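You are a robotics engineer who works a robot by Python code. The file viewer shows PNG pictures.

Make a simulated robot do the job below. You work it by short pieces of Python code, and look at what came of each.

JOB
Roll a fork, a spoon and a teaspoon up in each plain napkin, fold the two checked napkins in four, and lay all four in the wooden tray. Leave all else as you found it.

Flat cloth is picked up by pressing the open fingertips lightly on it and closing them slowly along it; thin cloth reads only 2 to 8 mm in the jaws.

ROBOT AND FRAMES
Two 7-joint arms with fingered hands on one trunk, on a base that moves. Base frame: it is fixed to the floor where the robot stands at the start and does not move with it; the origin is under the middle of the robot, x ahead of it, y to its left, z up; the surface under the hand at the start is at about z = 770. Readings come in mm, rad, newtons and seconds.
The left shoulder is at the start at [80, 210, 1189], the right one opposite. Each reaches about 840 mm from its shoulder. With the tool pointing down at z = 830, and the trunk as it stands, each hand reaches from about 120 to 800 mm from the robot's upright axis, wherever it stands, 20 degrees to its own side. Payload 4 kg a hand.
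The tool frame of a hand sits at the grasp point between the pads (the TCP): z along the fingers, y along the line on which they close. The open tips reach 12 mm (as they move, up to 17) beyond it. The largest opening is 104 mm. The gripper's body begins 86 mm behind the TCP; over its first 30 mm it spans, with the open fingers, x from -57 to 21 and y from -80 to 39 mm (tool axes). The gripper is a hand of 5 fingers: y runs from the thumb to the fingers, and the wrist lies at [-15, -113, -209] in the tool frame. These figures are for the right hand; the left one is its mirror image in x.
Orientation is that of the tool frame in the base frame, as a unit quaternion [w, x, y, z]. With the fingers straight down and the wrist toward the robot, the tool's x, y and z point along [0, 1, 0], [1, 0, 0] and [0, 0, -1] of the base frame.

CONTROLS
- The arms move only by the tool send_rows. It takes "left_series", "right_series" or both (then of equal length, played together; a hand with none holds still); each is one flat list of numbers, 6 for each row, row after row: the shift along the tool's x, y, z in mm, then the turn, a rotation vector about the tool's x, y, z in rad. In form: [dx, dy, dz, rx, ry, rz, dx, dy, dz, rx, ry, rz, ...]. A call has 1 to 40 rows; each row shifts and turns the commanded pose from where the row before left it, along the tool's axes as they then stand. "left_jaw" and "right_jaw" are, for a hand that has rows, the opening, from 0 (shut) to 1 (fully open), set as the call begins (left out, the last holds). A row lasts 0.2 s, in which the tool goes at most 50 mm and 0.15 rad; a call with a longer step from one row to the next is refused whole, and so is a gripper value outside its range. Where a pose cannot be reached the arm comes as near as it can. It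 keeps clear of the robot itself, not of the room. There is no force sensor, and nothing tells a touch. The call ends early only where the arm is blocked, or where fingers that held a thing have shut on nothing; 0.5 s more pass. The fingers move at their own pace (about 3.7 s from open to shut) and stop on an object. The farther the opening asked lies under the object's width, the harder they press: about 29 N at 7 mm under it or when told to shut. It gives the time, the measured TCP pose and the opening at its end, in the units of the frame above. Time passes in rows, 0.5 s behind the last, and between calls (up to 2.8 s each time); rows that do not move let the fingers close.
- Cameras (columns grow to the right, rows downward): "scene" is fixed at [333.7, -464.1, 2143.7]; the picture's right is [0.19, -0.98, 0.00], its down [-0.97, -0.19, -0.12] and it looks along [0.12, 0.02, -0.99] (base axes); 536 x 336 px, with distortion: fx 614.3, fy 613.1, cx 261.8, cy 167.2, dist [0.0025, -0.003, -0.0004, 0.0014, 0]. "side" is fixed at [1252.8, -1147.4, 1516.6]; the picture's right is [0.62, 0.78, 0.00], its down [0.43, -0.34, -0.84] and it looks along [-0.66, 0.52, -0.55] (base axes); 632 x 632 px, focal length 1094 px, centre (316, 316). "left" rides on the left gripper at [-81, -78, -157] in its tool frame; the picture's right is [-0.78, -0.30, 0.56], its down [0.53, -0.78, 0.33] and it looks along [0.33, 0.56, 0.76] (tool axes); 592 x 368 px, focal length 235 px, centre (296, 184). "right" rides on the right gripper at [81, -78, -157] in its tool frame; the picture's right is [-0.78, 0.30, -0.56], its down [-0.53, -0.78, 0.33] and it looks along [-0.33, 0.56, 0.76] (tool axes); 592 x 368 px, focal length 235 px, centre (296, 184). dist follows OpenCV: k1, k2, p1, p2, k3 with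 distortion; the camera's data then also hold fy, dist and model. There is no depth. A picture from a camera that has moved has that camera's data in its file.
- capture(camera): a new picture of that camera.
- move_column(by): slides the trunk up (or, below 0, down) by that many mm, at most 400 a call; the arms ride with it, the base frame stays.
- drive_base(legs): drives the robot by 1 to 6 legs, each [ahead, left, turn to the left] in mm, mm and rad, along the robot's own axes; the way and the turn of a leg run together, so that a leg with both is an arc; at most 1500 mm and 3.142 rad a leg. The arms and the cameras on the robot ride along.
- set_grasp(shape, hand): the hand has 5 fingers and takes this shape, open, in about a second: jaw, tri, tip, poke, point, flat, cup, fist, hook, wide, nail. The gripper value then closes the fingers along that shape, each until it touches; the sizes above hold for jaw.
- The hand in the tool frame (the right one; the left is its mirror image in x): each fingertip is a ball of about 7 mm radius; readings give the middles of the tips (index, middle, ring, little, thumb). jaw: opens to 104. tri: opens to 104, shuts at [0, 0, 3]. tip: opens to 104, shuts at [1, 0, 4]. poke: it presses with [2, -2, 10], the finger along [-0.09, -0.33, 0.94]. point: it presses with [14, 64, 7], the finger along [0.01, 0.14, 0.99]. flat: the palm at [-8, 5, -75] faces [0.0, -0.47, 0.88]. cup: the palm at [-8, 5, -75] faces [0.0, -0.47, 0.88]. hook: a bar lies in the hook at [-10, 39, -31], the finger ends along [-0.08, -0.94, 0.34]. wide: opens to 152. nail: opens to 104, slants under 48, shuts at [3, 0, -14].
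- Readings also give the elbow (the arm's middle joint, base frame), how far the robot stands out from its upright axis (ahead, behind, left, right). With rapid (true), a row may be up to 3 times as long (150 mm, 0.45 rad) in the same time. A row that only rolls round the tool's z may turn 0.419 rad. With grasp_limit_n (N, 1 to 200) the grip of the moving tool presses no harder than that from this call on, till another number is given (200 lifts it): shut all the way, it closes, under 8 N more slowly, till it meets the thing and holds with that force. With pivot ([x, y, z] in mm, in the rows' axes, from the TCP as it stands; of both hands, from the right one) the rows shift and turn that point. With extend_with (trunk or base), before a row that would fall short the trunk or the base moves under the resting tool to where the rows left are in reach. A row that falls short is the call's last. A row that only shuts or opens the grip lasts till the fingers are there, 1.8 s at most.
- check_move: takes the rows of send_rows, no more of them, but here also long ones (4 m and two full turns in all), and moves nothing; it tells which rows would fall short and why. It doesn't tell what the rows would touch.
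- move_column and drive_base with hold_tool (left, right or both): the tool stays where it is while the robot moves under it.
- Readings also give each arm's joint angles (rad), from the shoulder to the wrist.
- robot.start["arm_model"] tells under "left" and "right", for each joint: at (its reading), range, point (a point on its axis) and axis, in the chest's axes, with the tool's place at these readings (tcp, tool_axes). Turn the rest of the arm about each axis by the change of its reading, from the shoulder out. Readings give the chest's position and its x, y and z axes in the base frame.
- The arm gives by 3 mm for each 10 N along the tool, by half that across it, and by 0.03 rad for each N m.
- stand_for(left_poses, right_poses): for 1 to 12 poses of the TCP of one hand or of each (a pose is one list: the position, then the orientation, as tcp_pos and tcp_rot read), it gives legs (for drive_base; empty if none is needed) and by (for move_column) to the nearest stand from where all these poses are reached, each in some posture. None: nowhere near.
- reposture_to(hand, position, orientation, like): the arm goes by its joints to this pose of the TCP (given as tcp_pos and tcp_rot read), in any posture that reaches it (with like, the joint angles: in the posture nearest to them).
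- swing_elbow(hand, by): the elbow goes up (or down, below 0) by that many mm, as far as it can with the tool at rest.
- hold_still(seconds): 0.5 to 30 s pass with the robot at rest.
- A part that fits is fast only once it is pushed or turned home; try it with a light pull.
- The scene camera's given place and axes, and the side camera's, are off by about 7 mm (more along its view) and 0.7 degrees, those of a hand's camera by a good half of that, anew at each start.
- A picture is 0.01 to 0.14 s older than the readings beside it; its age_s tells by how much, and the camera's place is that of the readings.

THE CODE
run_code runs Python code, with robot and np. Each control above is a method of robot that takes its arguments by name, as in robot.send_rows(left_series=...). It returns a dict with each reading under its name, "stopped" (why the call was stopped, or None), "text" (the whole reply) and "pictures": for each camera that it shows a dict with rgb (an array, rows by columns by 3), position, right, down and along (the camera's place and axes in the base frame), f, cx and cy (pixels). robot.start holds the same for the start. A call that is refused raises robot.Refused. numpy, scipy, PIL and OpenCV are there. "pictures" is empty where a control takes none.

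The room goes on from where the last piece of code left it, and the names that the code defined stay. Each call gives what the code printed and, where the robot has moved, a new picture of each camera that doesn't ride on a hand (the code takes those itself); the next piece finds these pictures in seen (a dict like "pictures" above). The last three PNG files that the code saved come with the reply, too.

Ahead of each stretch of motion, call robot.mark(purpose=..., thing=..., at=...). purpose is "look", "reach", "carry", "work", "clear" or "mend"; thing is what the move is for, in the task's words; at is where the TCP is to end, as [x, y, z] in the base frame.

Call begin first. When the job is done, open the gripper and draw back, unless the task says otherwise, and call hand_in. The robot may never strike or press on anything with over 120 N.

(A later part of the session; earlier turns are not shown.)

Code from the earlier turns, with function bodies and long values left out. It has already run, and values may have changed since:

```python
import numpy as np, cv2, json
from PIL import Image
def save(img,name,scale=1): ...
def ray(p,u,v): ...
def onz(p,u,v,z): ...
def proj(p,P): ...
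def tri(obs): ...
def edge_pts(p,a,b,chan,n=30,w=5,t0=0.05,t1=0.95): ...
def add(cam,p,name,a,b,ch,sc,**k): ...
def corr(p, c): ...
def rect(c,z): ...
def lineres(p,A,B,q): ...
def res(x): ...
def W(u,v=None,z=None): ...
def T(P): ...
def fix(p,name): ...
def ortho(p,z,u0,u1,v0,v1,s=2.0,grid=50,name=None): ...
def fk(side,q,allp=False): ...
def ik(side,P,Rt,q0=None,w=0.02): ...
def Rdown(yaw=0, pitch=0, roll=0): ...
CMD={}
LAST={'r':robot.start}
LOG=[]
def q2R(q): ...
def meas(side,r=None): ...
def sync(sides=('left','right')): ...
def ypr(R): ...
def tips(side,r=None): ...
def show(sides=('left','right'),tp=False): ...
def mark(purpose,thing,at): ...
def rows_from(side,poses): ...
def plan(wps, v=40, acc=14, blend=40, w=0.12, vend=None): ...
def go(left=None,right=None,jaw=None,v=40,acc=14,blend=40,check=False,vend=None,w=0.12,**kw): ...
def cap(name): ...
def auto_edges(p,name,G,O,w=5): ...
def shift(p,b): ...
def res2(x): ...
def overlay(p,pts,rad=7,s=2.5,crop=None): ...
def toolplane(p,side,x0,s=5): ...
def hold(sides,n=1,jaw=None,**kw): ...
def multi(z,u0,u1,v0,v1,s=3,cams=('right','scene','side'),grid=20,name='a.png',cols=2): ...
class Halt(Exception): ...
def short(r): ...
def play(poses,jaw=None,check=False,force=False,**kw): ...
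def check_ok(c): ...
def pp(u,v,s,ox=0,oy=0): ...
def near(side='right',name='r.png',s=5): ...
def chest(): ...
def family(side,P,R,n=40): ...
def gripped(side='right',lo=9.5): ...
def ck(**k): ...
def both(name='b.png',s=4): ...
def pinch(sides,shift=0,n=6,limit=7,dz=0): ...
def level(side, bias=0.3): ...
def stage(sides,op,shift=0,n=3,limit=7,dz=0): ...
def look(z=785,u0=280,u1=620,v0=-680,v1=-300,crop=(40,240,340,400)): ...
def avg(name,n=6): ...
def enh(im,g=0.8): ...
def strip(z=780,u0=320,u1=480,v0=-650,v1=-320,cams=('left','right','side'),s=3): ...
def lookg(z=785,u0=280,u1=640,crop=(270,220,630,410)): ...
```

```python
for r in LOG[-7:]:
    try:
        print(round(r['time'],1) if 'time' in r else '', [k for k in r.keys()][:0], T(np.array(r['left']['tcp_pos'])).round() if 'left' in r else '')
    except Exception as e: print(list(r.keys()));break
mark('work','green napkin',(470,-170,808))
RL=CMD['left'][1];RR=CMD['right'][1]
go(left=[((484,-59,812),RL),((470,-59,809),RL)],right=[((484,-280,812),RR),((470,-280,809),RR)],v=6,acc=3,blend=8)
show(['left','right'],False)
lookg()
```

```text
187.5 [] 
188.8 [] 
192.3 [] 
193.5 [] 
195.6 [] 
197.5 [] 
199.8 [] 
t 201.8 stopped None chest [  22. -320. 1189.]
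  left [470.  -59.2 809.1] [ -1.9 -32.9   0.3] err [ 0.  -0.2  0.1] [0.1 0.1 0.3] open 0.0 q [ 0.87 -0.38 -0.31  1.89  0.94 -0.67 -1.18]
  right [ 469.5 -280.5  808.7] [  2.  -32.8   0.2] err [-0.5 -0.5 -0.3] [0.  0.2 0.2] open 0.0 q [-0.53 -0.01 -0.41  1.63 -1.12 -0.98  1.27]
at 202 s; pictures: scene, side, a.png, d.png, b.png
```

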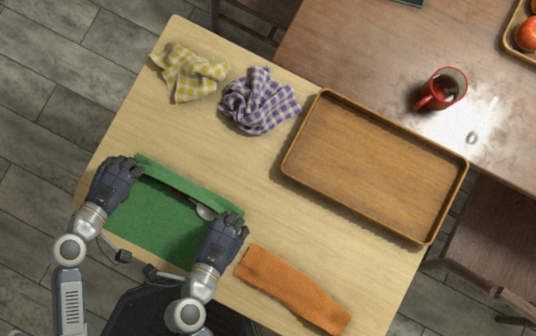

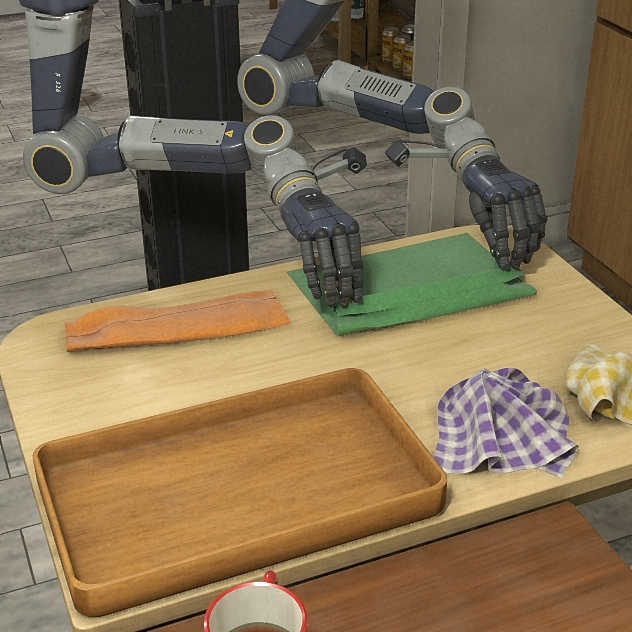

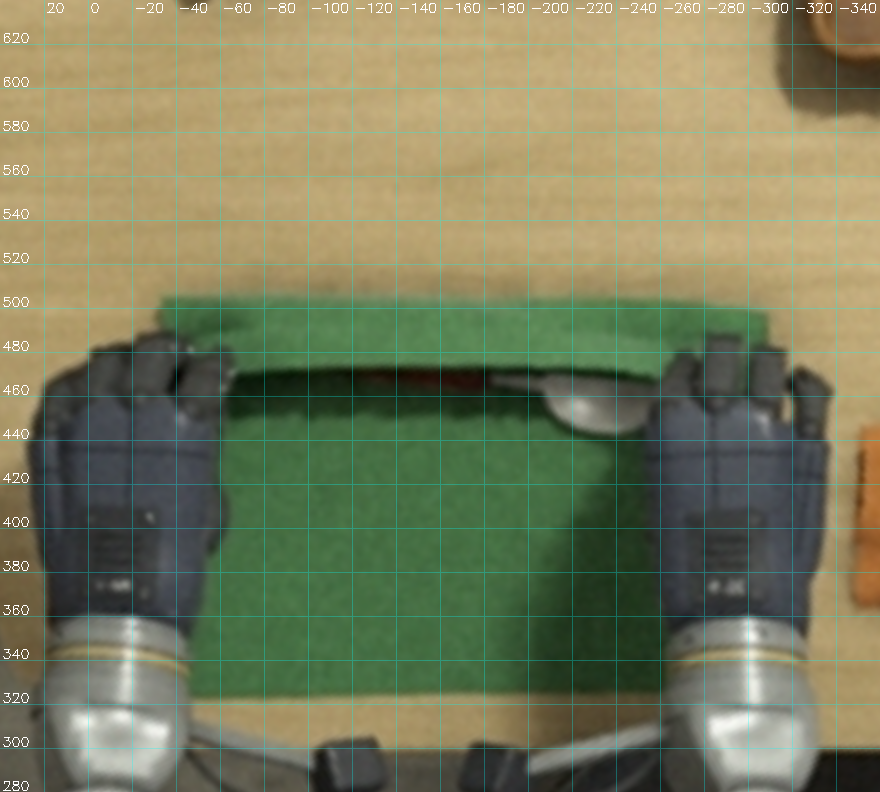

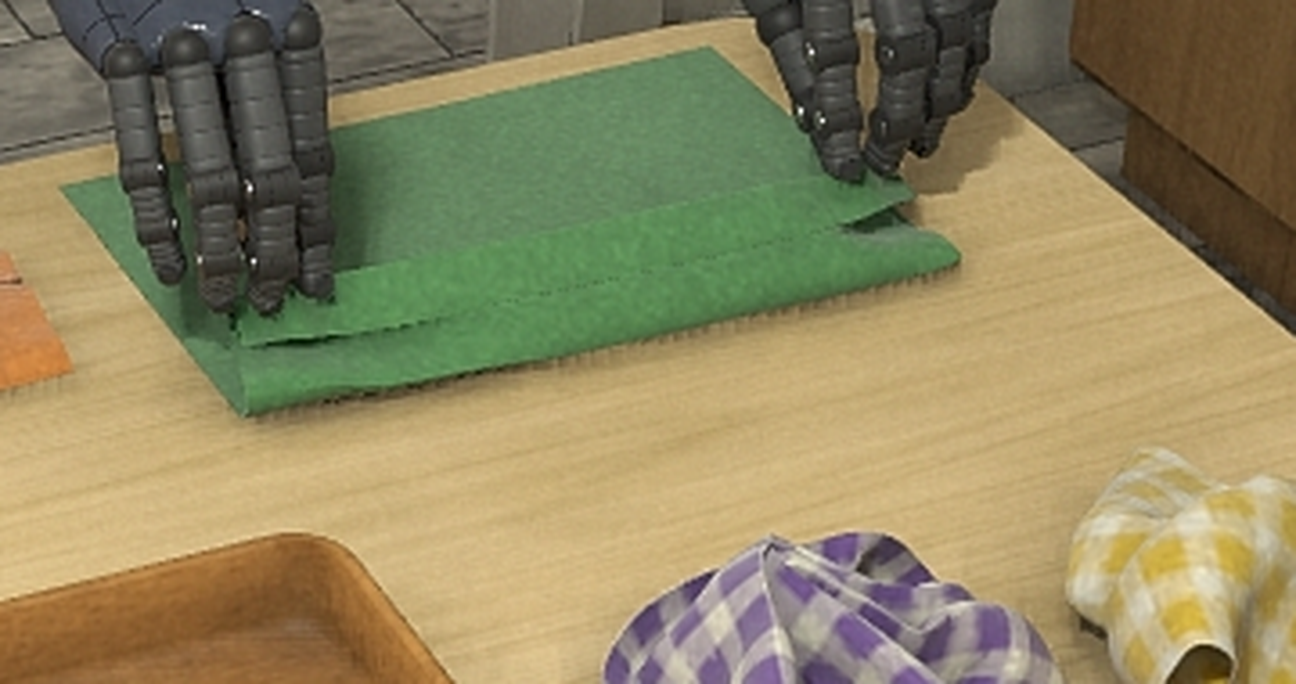

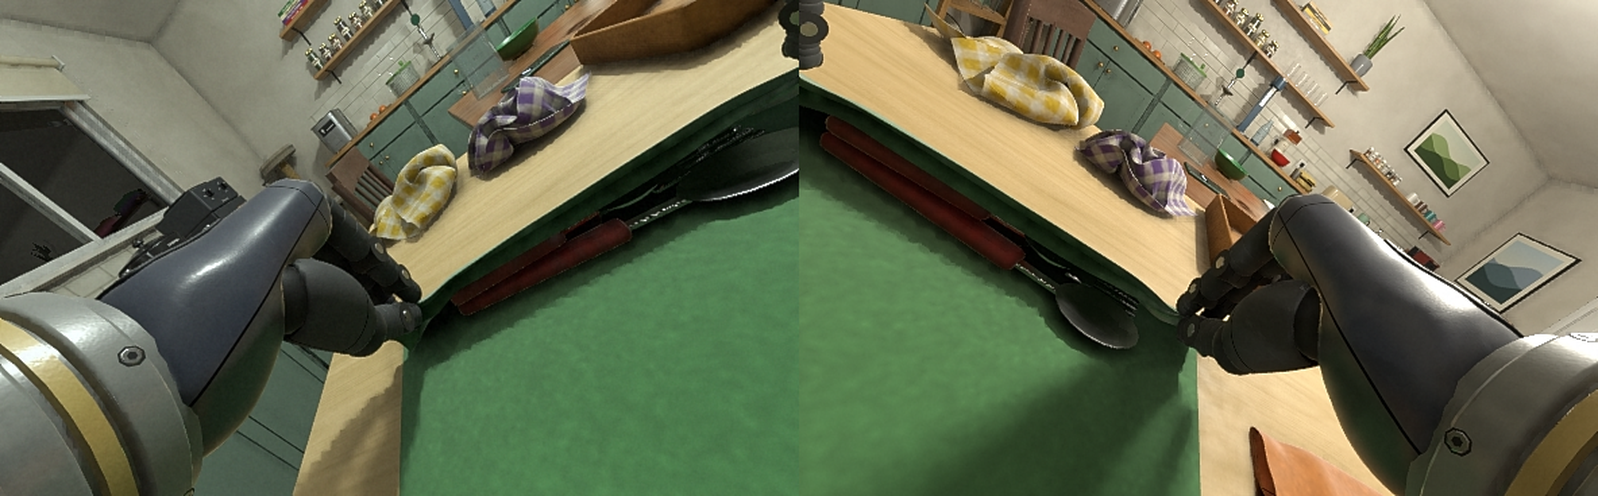

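```python
mark('clear','green napkin',(425,-170,826))
n=10
ps={}
for s,v in (('left',-59),('right',-280)):
    P0,R0_=CMD[s]
    ps[s]=[(P0+np.array([-45*(k/n)**1.4,0,-4*np.sin(np.pi*min(1,k/6))*1+17*(k/n)**2]),R0_) for k in range(1,n+1)]
play(ps,jaw={'left':46,'right':46})
show(['left','right'],False)
lookg()
```

```text
t 205.7 stopped None chest [  21. -320. 1189.]
  left [424.7 -59.6 825.7] [ -1.9 -32.9   0.3] err [-0.3 -0.6 -0.3] [0.1 0.1 0.3] open 44.2 q [ 0.38 -0.51  0.09  2.02  1.03 -0.57 -1.1 ]
  right [ 425.2 -280.   825.6] [  2.1 -32.8   0.2] err [ 0.2 -0.  -0.4] [0.1 0.2 0.2] open 45.5 q [-0.58 -0.09 -0.47  1.74 -1.16 -1.1   1.27]
at 206 s; pictures: scene, side, a.png, d.png, b.png
```

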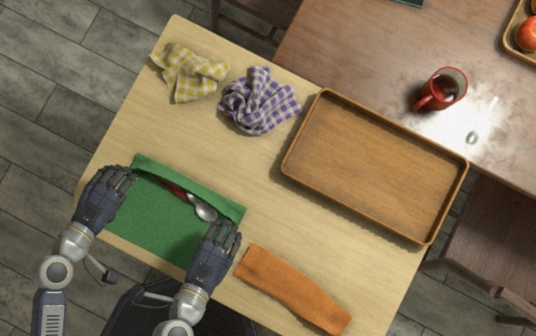

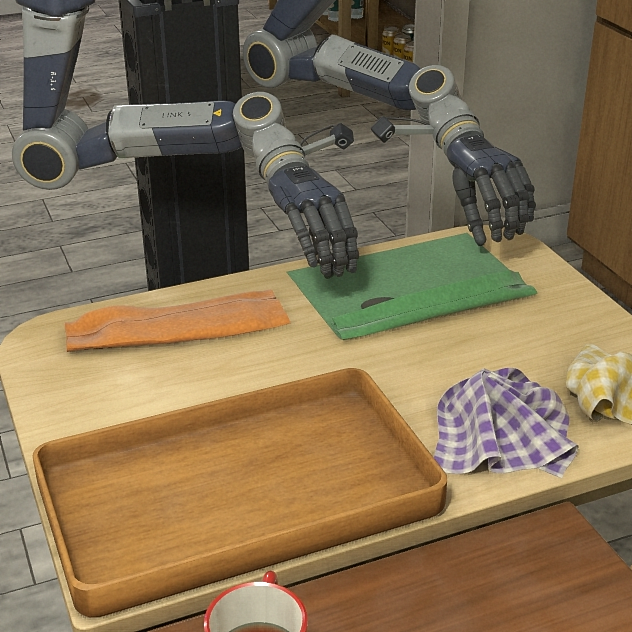

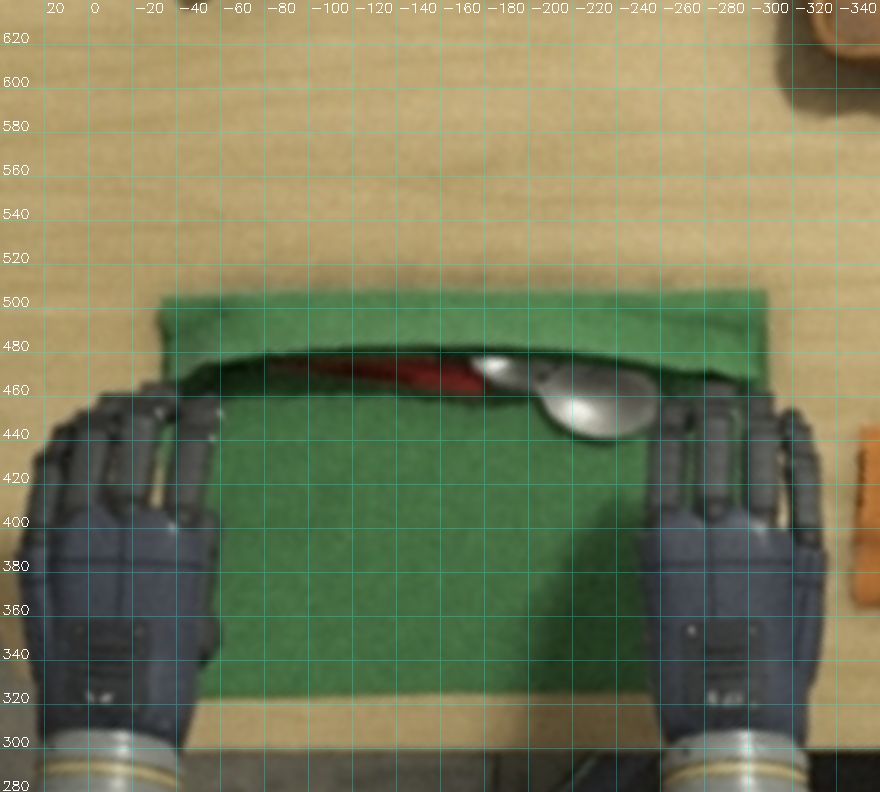

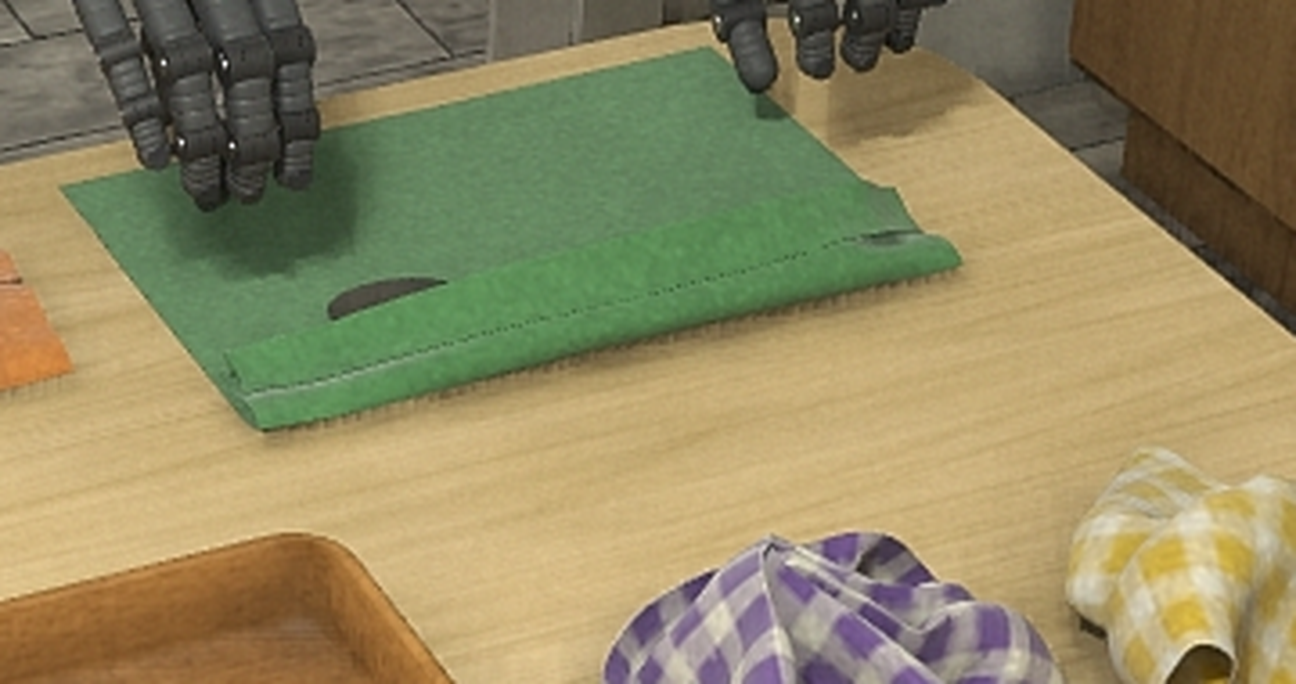

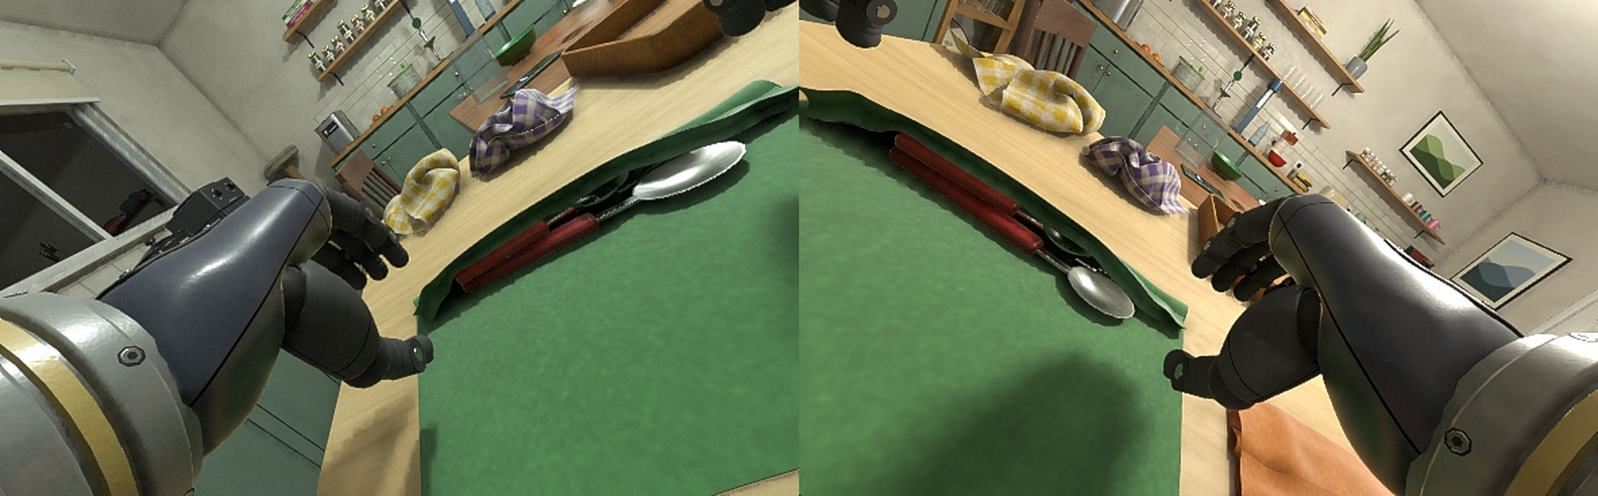

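```python
pl=avg('left',5);pr=avg('right',5);psd=avg('side',5)
def g(im,gam=.65): return np.clip(255*(im/255.)**gam,0,255).astype(np.uint8)
save(g(pl['rgb'][40:260,290:592]),'a.png',4.5)
save(g(pr['rgb'][40:270,0:310]),'b.png',4.5)
save(enh(psd['rgb'][255:350,310:550]),'d.png',6)
```

```text
at 206 s; pictures: a.png, b.png, d.png
```

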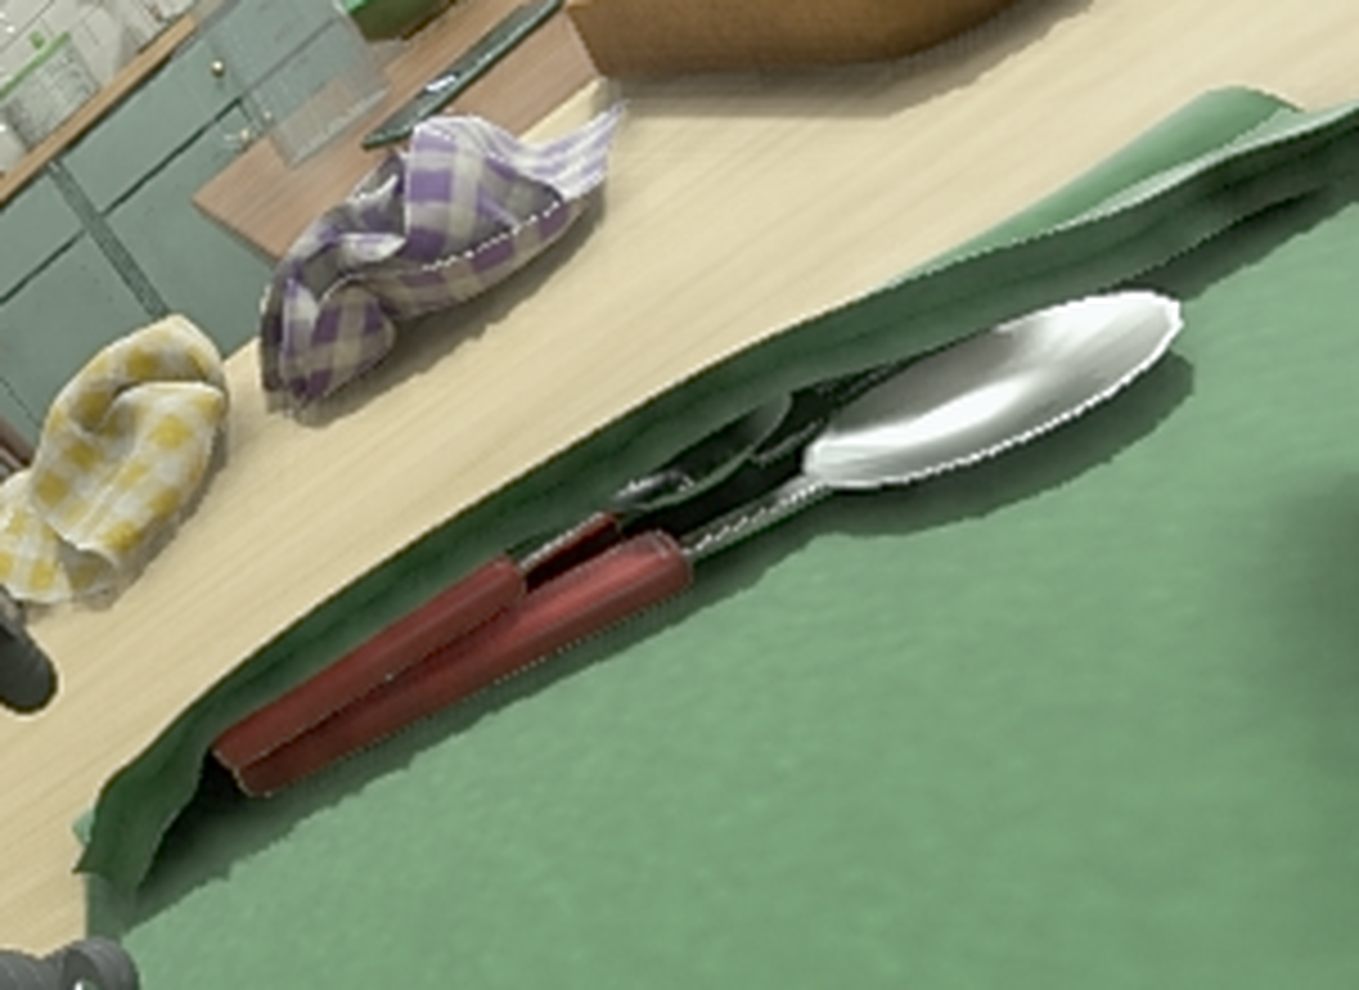

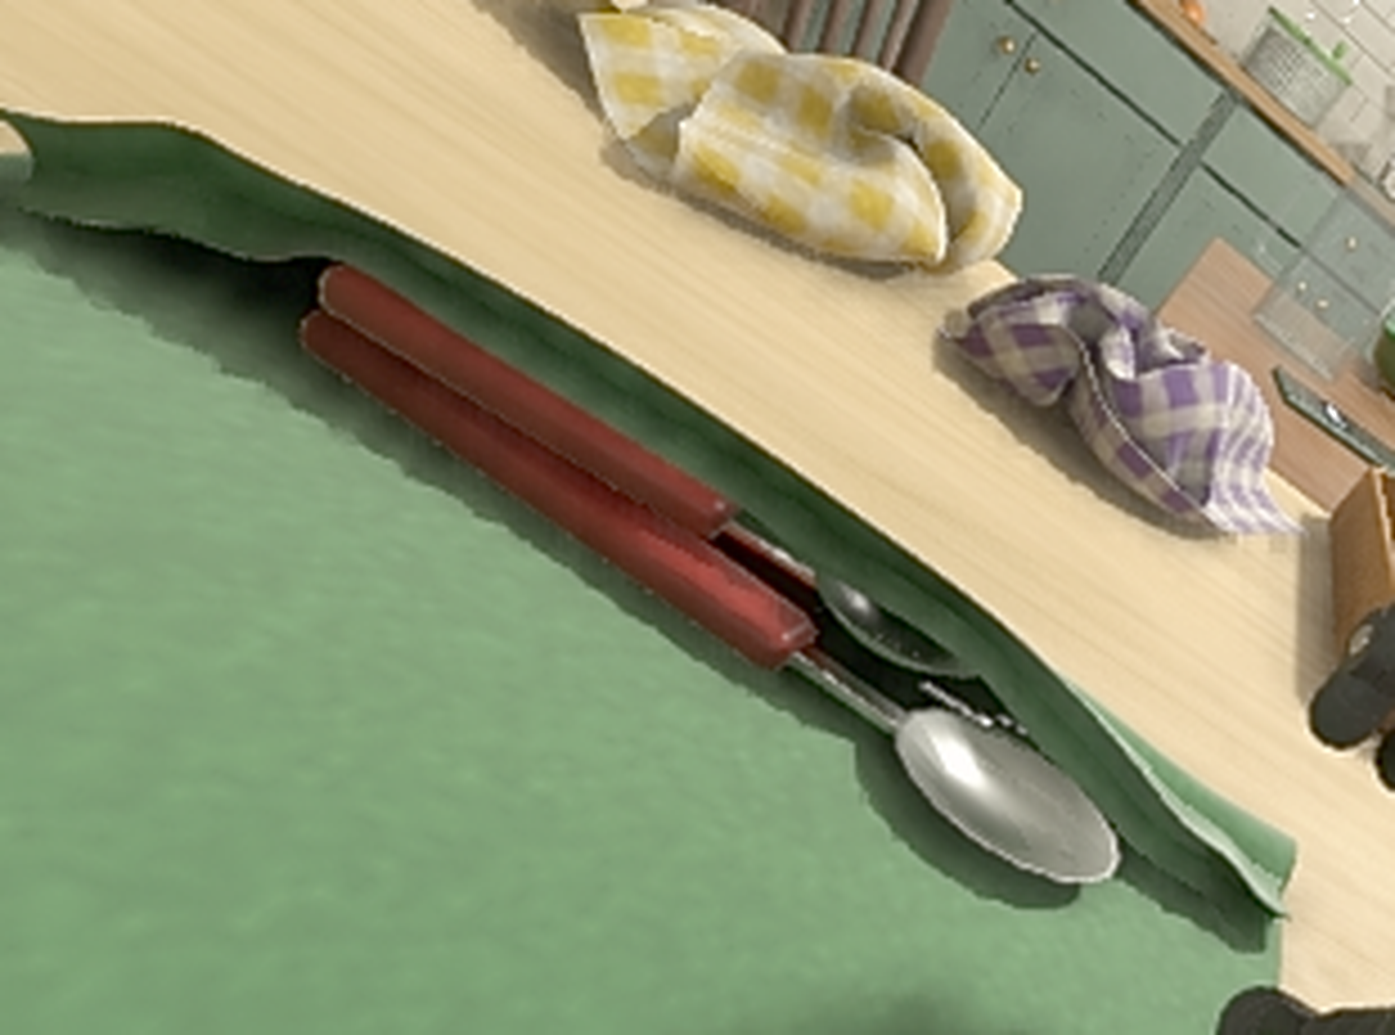

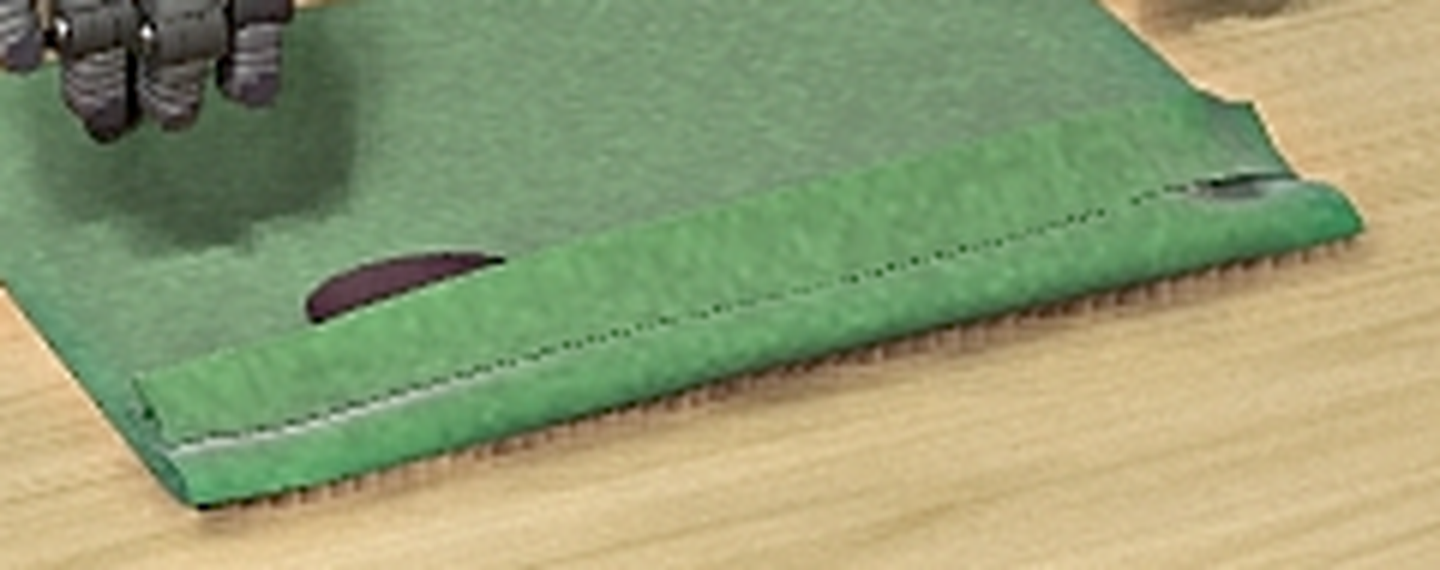

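```python
psc=avg('scene',6)
q=dict(psc);q['rgb']=enh(psc['rgb'])
ortho(q,795,420,530,-330,-10,4.2,grid=20,name='a.png')
def atu(p,px,u):
    o=T(p['position']);d=T(p['position']+ray(p,*px)*100)-o if True else None
    return o+d*(u-o[0])/d[0]
import inspect;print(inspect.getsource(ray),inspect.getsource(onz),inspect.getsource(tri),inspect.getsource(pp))
print(T(pl['position']),T(pr['position']),T(psd['position']))
```

```text
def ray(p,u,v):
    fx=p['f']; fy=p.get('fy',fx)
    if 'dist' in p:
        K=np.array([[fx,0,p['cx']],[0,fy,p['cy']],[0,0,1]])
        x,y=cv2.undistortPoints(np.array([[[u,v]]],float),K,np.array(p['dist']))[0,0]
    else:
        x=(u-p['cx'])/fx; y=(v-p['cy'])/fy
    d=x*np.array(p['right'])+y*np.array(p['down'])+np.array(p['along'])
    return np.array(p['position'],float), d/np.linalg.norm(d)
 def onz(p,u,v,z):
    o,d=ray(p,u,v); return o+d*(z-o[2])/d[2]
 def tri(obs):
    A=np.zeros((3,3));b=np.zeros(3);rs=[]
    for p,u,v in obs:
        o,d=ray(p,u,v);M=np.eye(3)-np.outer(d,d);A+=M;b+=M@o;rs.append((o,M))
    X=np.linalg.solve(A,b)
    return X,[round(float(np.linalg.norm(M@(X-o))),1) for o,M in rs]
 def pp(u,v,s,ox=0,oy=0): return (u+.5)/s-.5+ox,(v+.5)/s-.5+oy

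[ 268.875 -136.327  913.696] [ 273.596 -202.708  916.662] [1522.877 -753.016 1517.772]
at 206 s; pictures: a.png
```

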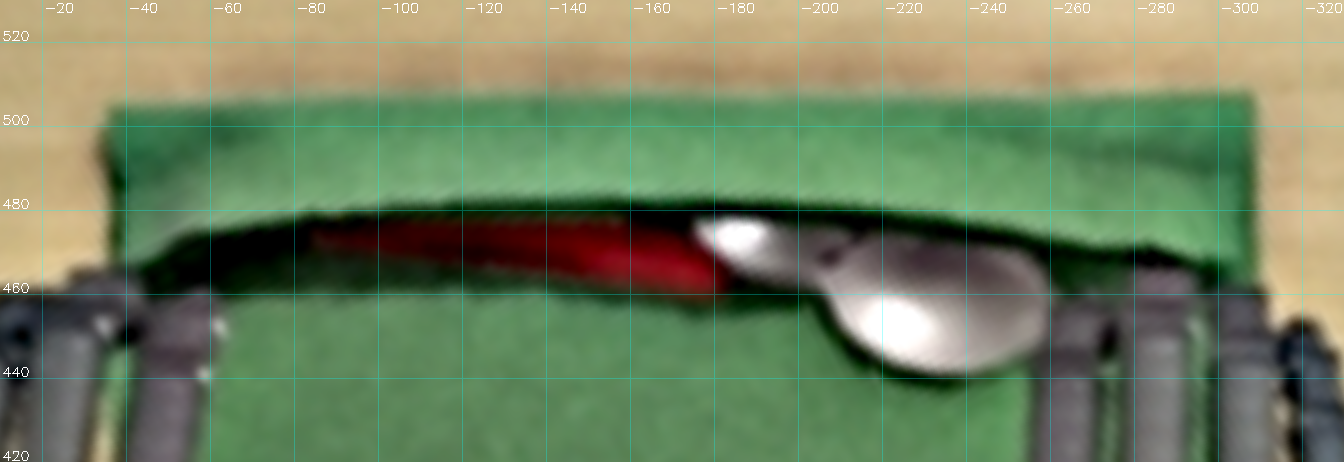

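```python
def atv(p,px,v):
    o,d=ray(p,*px);o=T(o);d=T(d);return o+d*(v-o[1])/d[1]
def atu(p,px,u):
    o,d=ray(p,*px);o=T(o);d=T(d);return o+d*(u-o[0])/d[0]
Rp=lambda x,y:pp(x,y,4.5,0,40);Lp=lambda x,y:pp(x,y,4.5,290,40);Sp=lambda x,y:pp(x,y,6,310,255)
print('upper crest R',[atu(pr,Rp(*q),u).round() for q,u in (((800,467),481),((450,258),479),((170,122),470),((1150,775),473))])
print('upper crest S',[atu(psd,Sp(*q),u).round() for q,u in (((700,212),481),((1000,130),479),((300,330),473))])
for u in (490,495,500,505): print('hem edge',u,atu(psd,Sp(700,315),u).round(), 'base',atu(psd,Sp(700,395),u).round())
for u in (478,484,490,496): print('valley',u,atu(pr,Rp(800,505),u).round(),'lower',atu(pr,Rp(800,545),u).round())
for nm,a,b in (('R up corner',(1285,912),(135,375)),('R low',(1262,950),(130,410))):
    X,e=tri([(pr,*Rp(*a)),(psd,*Sp(*b))]);print(nm,T(X).round(),e)
X,e=tri([(pl,*Lp(78,868)),(psd,*Sp(1252,103))]);print('L up corner',T(X).round(),e)
print('R hem corner',atv(psd,Sp(168,443),-307).round(),'L hem corner',atv(psd,Sp(1298,178),-35).round())
print('R base',atv(psd,Sp(200,508),-308).round(),'L base',atv(psd,Sp(1363,230),-35).round())
```

```text
upper crest R [array([ 481., -162.,  804.]), array([479., -96., 802.]), array([470., -59., 800.]), array([ 473., -256.,  791.])]
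upper crest S [array([ 481., -180.,  798.]), array([ 479., -107.,  801.]), array([ 473., -269.,  786.])]
hem edge 490 [ 490. -184.  779.] base [ 490. -183.  759.]
hem edge 495 [ 495. -186.  783.] base [ 495. -185.  762.]
hem edge 500 [ 500. -189.  786.] base [ 500. -188.  766.]
hem edge 505 [ 505. -192.  790.] base [ 505. -191.  770.]
valley 478 [ 478. -166.  798.] lower [ 478. -170.  790.]
valley 484 [ 484. -165.  795.] lower [ 484. -169.  787.]
valley 490 [ 490. -164.  791.] lower [ 490. -168.  783.]
valley 496 [ 496. -163.  788.] lower [ 496. -167.  779.]
R up corner [ 469. -303.  781.] [0.9, 0.9]
R low [ 466. -304.  771.] [0.3, 0.3]
L up corner [470. -39. 786.] [0.9, 0.9]
R hem corner [ 493. -307.  780.] L hem corner [486. -35. 776.]
R base [ 512. -308.  776.] L base [512. -35. 777.]
at 206 s; pictures: none, as the robot has not moved
```

```python
q=dict(psd);q['rgb']=enh(psd['rgb'])
a=ortho(q,772,295,375,-330,-10,4,grid=10)
q=dict(psc);q['rgb']=enh(psc['rgb'])
b=ortho(q,772,295,375,-330,-10,4,grid=10)
Image.fromarray(np.vstack([a,b])).save('a.png')
print(ck(left=[((356,-59,800),Rdown(-2,-1.5)),((355,-59,780),None)],right=[((358,-280,800),Rdown(2,-1.5)),((357,-280,780),None)],v=20,acc=8,blend=10,w=0.1,vend=None))
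```

```text
(9, ['every row is in reach'])
at 206 s; pictures: scene, side, a.png
```

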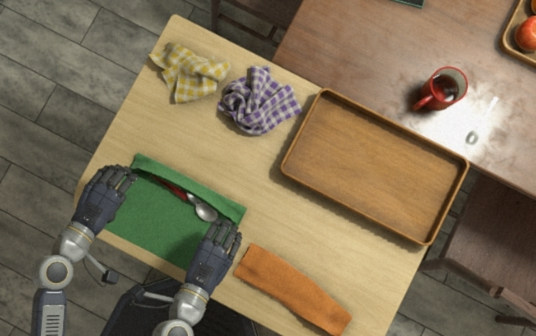

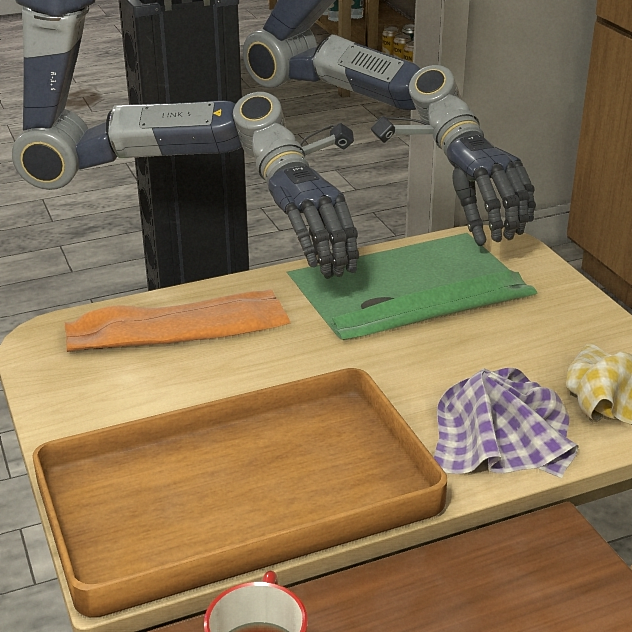

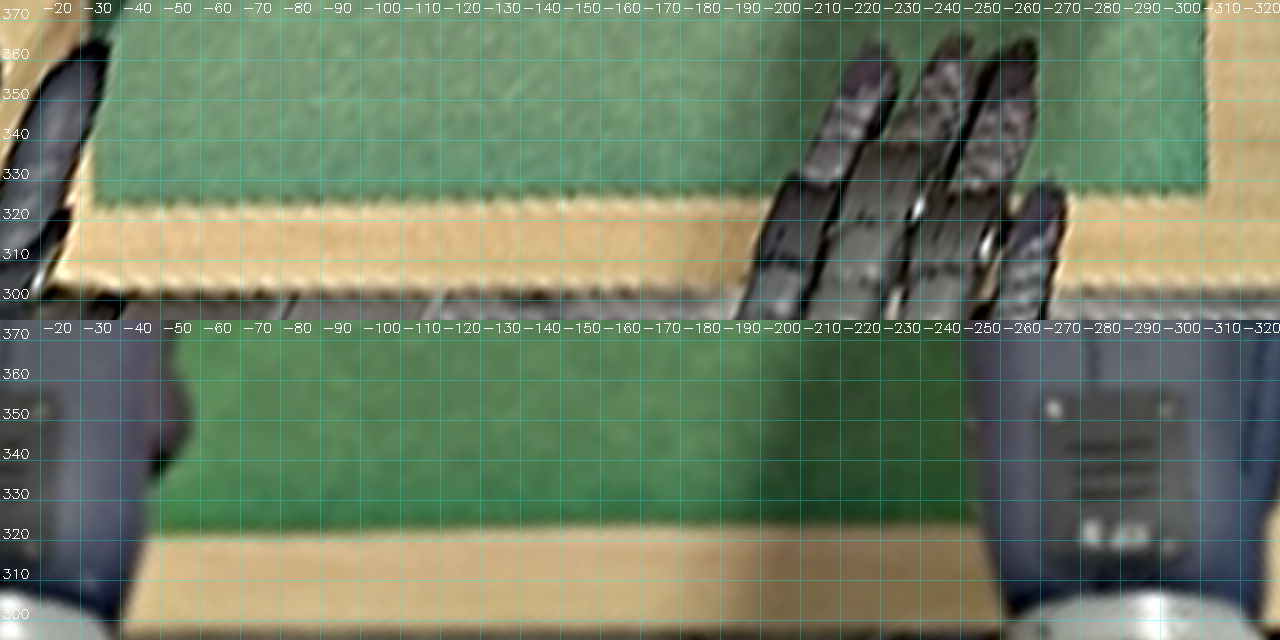

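```python
for pit in (-15,-20,-25,-30):
    for vr in (-280,-265):
        print(pit,vr,ck(left=[((315,-59,790),Rdown(-2,-12)),((296,-59,774),Rdown(-2,pit))],right=[((315,vr,790),Rdown(2,-12)),((296,vr,774),Rdown(2,pit))],v=20,acc=8,blend=10,w=0.1,vend=None))
print({k:v for k,v in LAST['r'].items() if k not in('pictures','text')})
```

```text
-15 -280 (9, ['every row is in reach'])
-15 -265 (9, ['every row is in reach'])
-20 -280 (9, ['every row is in reach'])
-20 -265 (9, ['every row is in reach'])
-25 -280 (10, ['every row is in reach'])
-25 -265 (10, ['every row is in reach'])
-30 -280 (11, ['every row is in reach'])
-30 -265 (11, ['every row is in reach'])
{'stopped': None, 'time': 205.7, 'left_tcp_pos': [391.2, -175.8, 825.7], 'left_tcp_rot': [0.228, 0.776, 0.563, 0.168], 'left_opening': 44.2, 'left_shape': 'jaw', 'left_fingertips': [[-6.6, 29.6, 3.9], [10.8, 30.1, 3.8], [27.7, 30.2, -0.4], [42.7, 32.2, -12.1], [-0.4, -31.7, 2.8]], 'left_joint angles': [0.38, -0.511, 0.091, 2.025, 1.031, -0.571, -1.096], 'left_elbow': [-99.0, -152.0, 937.0], 'right_tcp_pos': [330.1, -387.6, 825.6], 'right_tcp_rot': [0.222, 0.756, 0.59, 0.175], 'right_opening': 45.5, 'right_shape': 'jaw', 'right_fingertips': [[6.2, 30.3, 4.3], [-11.3, 30.1, 4.9], [-28.0, 31.9, -0.3], [-42.0, 32.0, -11.4], [0.5, -31.0, 3.6]], 'right_joint angles': [-0.585, -0.086, -0.473, 1.742, -1.159, -1.101, 1.271], 'right_elbow': [-89.0, -559.0, 892.0], "left joints allow a turn about the tool's z of": [1.92, 0.0], "right joints allow a turn about the tool's z of": [2.967, -2.967], 'trunk travel left (down, up)': [-564.0, 276.0], 'robot x, y, heading': [-68.8, -313.9, -0.275], 'stands out': [450.0, 270.0, 330.0, 310.0], 'chest position': [-69.1, -313.6, 1188.9], 'chest axes': [[0.9625, -0.2711, -0.0009], [0.2711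, 0.9626, -0.0003], [0.0009, 0.0001, 1.0]]}
at 206 s; pictures: scene, side
```

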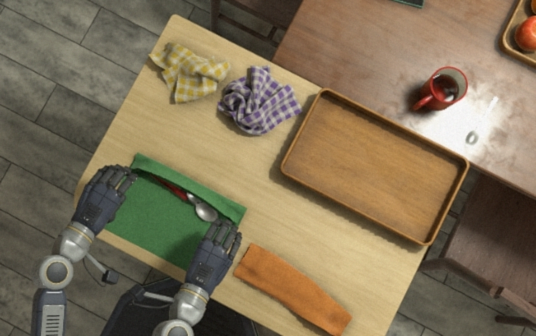

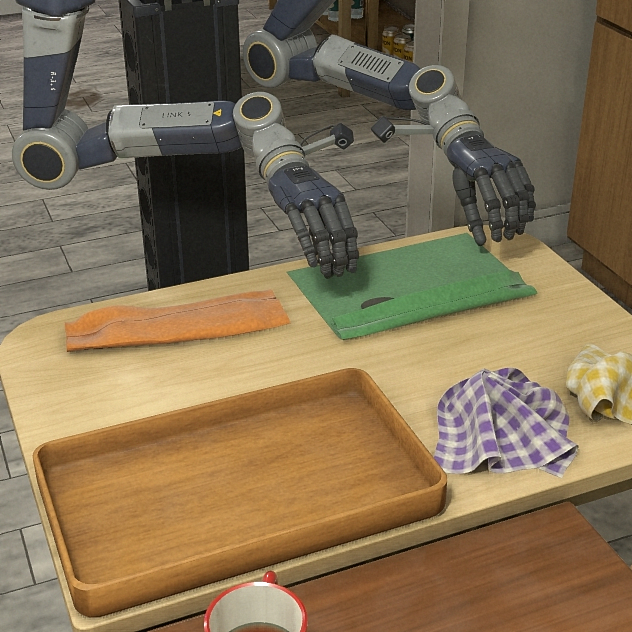

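```python
def byF(Fu,v,Fz,op,yaw,pit):
    # TCP pose that puts the index/middle tip centres at (Fu,Fz)
    R=Rdown(yaw,pit);P=np.array([Fu,v,Fz],float)-R[:,1]*(op/2+7)-R[:,2]*4;P[1]=v
    return (P,R)
mark('reach','green napkin',(316,-170,780))
go(left=[byF(360,-59,812,55,-1,-15),byF(351,-59,786,55,-1,-13.5)],right=[byF(362,-280,812,55,1,-15),byF(354,-280,786,55,1,-13.5)],jaw={'left':55,'right':55},v=22,acc=8,blend=12,w=0.1,vend=5,grasp_limit_n=10)
show(['left','right'],True)
ims=[]
for n in ('left','right'):
    p=avg(n,3);ims.append(ortho(p,771.5,270,370,-330,-10,4,grid=10))
Image.fromarray(np.vstack(ims)).save('a.png')
save(np.hstack([cap('left')['rgb'],cap('right')['rgb']]),'b.png',1.35)
```

```text
t 208.6 stopped None chest [  21. -320. 1189.]
  left [316.6 -58.4 781.1] [ -0.9 -13.6   0.1] err [ 0.1  0.6 -0.7] [ 0.1 -0.1  0.1] open 53.6 q [ 0.28 -0.75  0.23  2.16  0.76 -0.7  -0.82]
    tool tips [[-6.1, 34.7, 3.5], [10.8, 34.0, 4.2], [27.4, 35.0, 0.6], [43.0, 36.6, -11.9], [-0.3, -35.4, 3.1]]
    tips [[351.1, -65.1, 785.9], [350.8, -48.2, 785.0], [351.2, -31.6, 788.8], [350.0, -16.0, 801.3], [282.9, -58.2, 769.8]]
  right [ 319.7 -280.3  782.4] [  1.1 -13.5   0.2] err [ 0.2 -0.3  0.6] [0.1 0.  0.2] open 54.4 q [-0.64 -0.15 -0.6   1.84 -0.91 -1.39  1.23]
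    tool tips [[5.7, 34.0, 3.9], [-11.5, 35.1, 3.7], [-28.4, 35.5, 0.4], [-41.2, 37.3, -11.9], [-0.2, -35.1, 3.1]]
    tips [[353.5, -273.9, 786.6], [354.9, -291.1, 786.9], [354.9, -308.0, 790.2], [354.0, -320.9, 802.5], [286.3, -281.1, 771.2]]
at 209 s; pictures: scene, side, a.png, b.png
```

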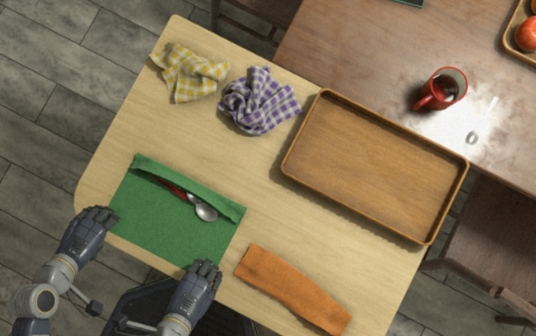

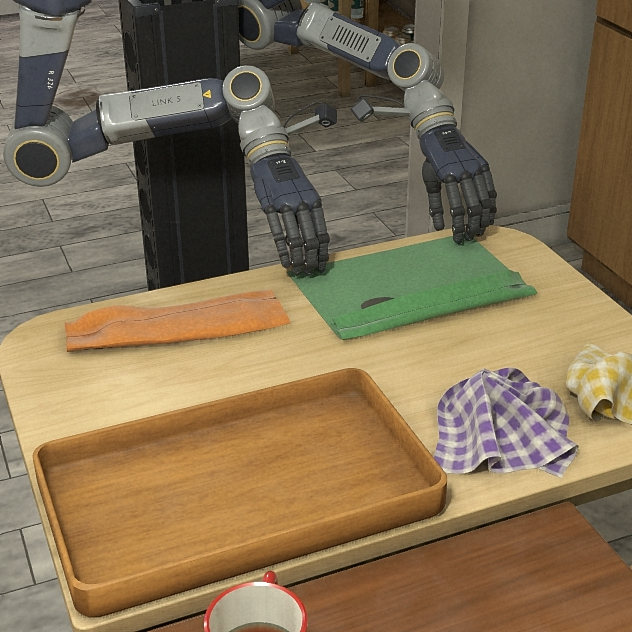

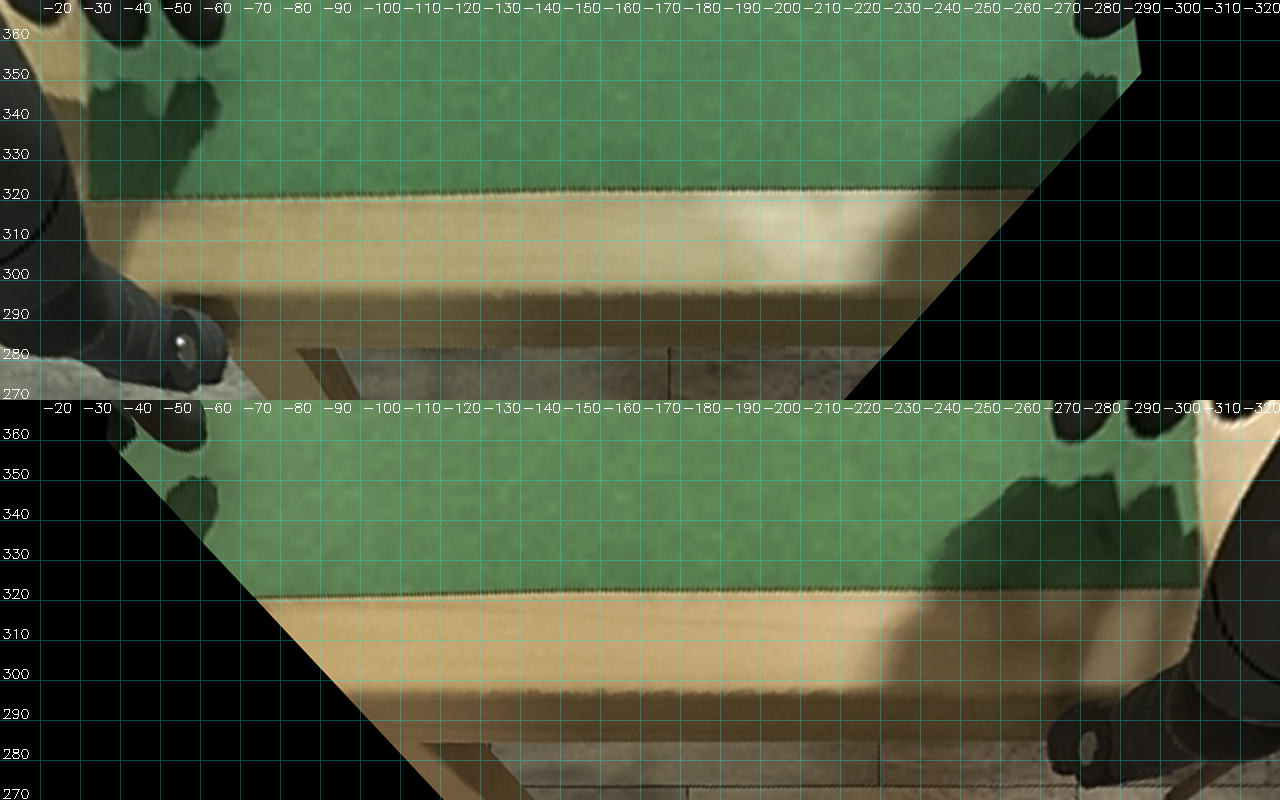

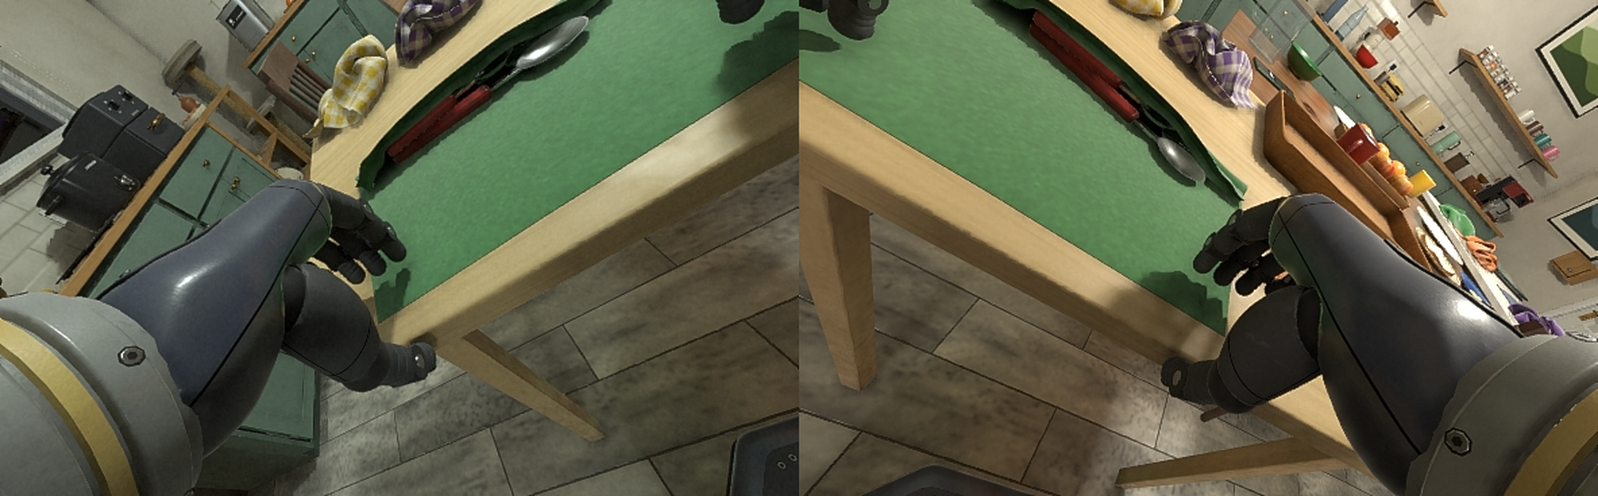

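```python
mark('work','green napkin',(299,-170,773))
go(left=[byF(348.5,-59,776.3,54,-1,-13.5)],right=[byF(351,-280,775.8,54,1,-13.5)],v=5,acc=4,vend=3)
n=7;ps={'left':[],'right':[]}
for s,v,y,F0,Fz in (('left',-59,-1,348.5,776.0),('right',-280,1,351,775.6)):
    for k in range(1,n+1):
        f=k/n;op=54-37*min(1,f*1.08);Fu=F0+(313-F0)*f
        pit=-np.degrees(np.arcsin((17-2.0*f)/(op+14.5)))
        ps[s].append(byF(Fu,v,Fz,op,y,pit))
print([round(ypr(R)[1],1) for P,R in ps['left']])
play(ps,jaw={'left':17,'right':17},grasp_limit_n=10)
show(['left','right'],True)
both('a.png');save(np.hstack([cap('left')['rgb'],cap('right')['rgb']]),'b.png',1.35)
```

```text
[np.float64(-15.4), np.float64(-16.7), np.float64(-18.3), np.float64(-20.3), np.float64(-22.9), np.float64(-26.5), np.float64(-28.4)]
t 211.6 stopped None chest [  20. -321. 1190.]
  left [297.4 -59.  773.1] [ -0.9 -28.7   0.3] err [-0.1 -0.   1. ] [ 0.1 -0.3  0.3] open 20.0 q [ 0.16 -0.94  0.28  1.98  1.88 -0.43 -1.84]
    tool tips [[-6.3, 15.3, 4.7], [11.7, 18.0, 3.2], [26.4, 13.1, 0.3], [42.9, 15.8, -12.6], [-1.1, -12.4, 0.8]]
    tips [[313.0, -65.5, 776.3], [314.9, -47.6, 779.0], [309.4, -32.8, 779.2], [305.8, -16.3, 791.9], [286.9, -59.9, 766.4]]
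  right [ 297.2 -280.5  773.4] [  1.1 -28.5   0.3] err [-0.2 -0.5  1.7] [ 0.1 -0.1  0.3] open 19.3 q [-0.74 -0.23 -0.67  1.7  -1.29 -1.38  1.56]
    tool tips [[6.1, 14.4, 3.1], [-11.5, 17.2, 3.7], [-27.5, 13.2, 0.5], [-43.2, 13.7, -11.7], [0.5, -11.9, 0.2]]
    tips [[311.2, -274.1, 777.6], [314.4, -291.6, 778.3], [309.7, -307.7, 779.1], [304.6, -323.6, 790.0], [286.9, -280.2, 767.5]]
at 212 s; pictures: scene, side, a.png, b.png
```

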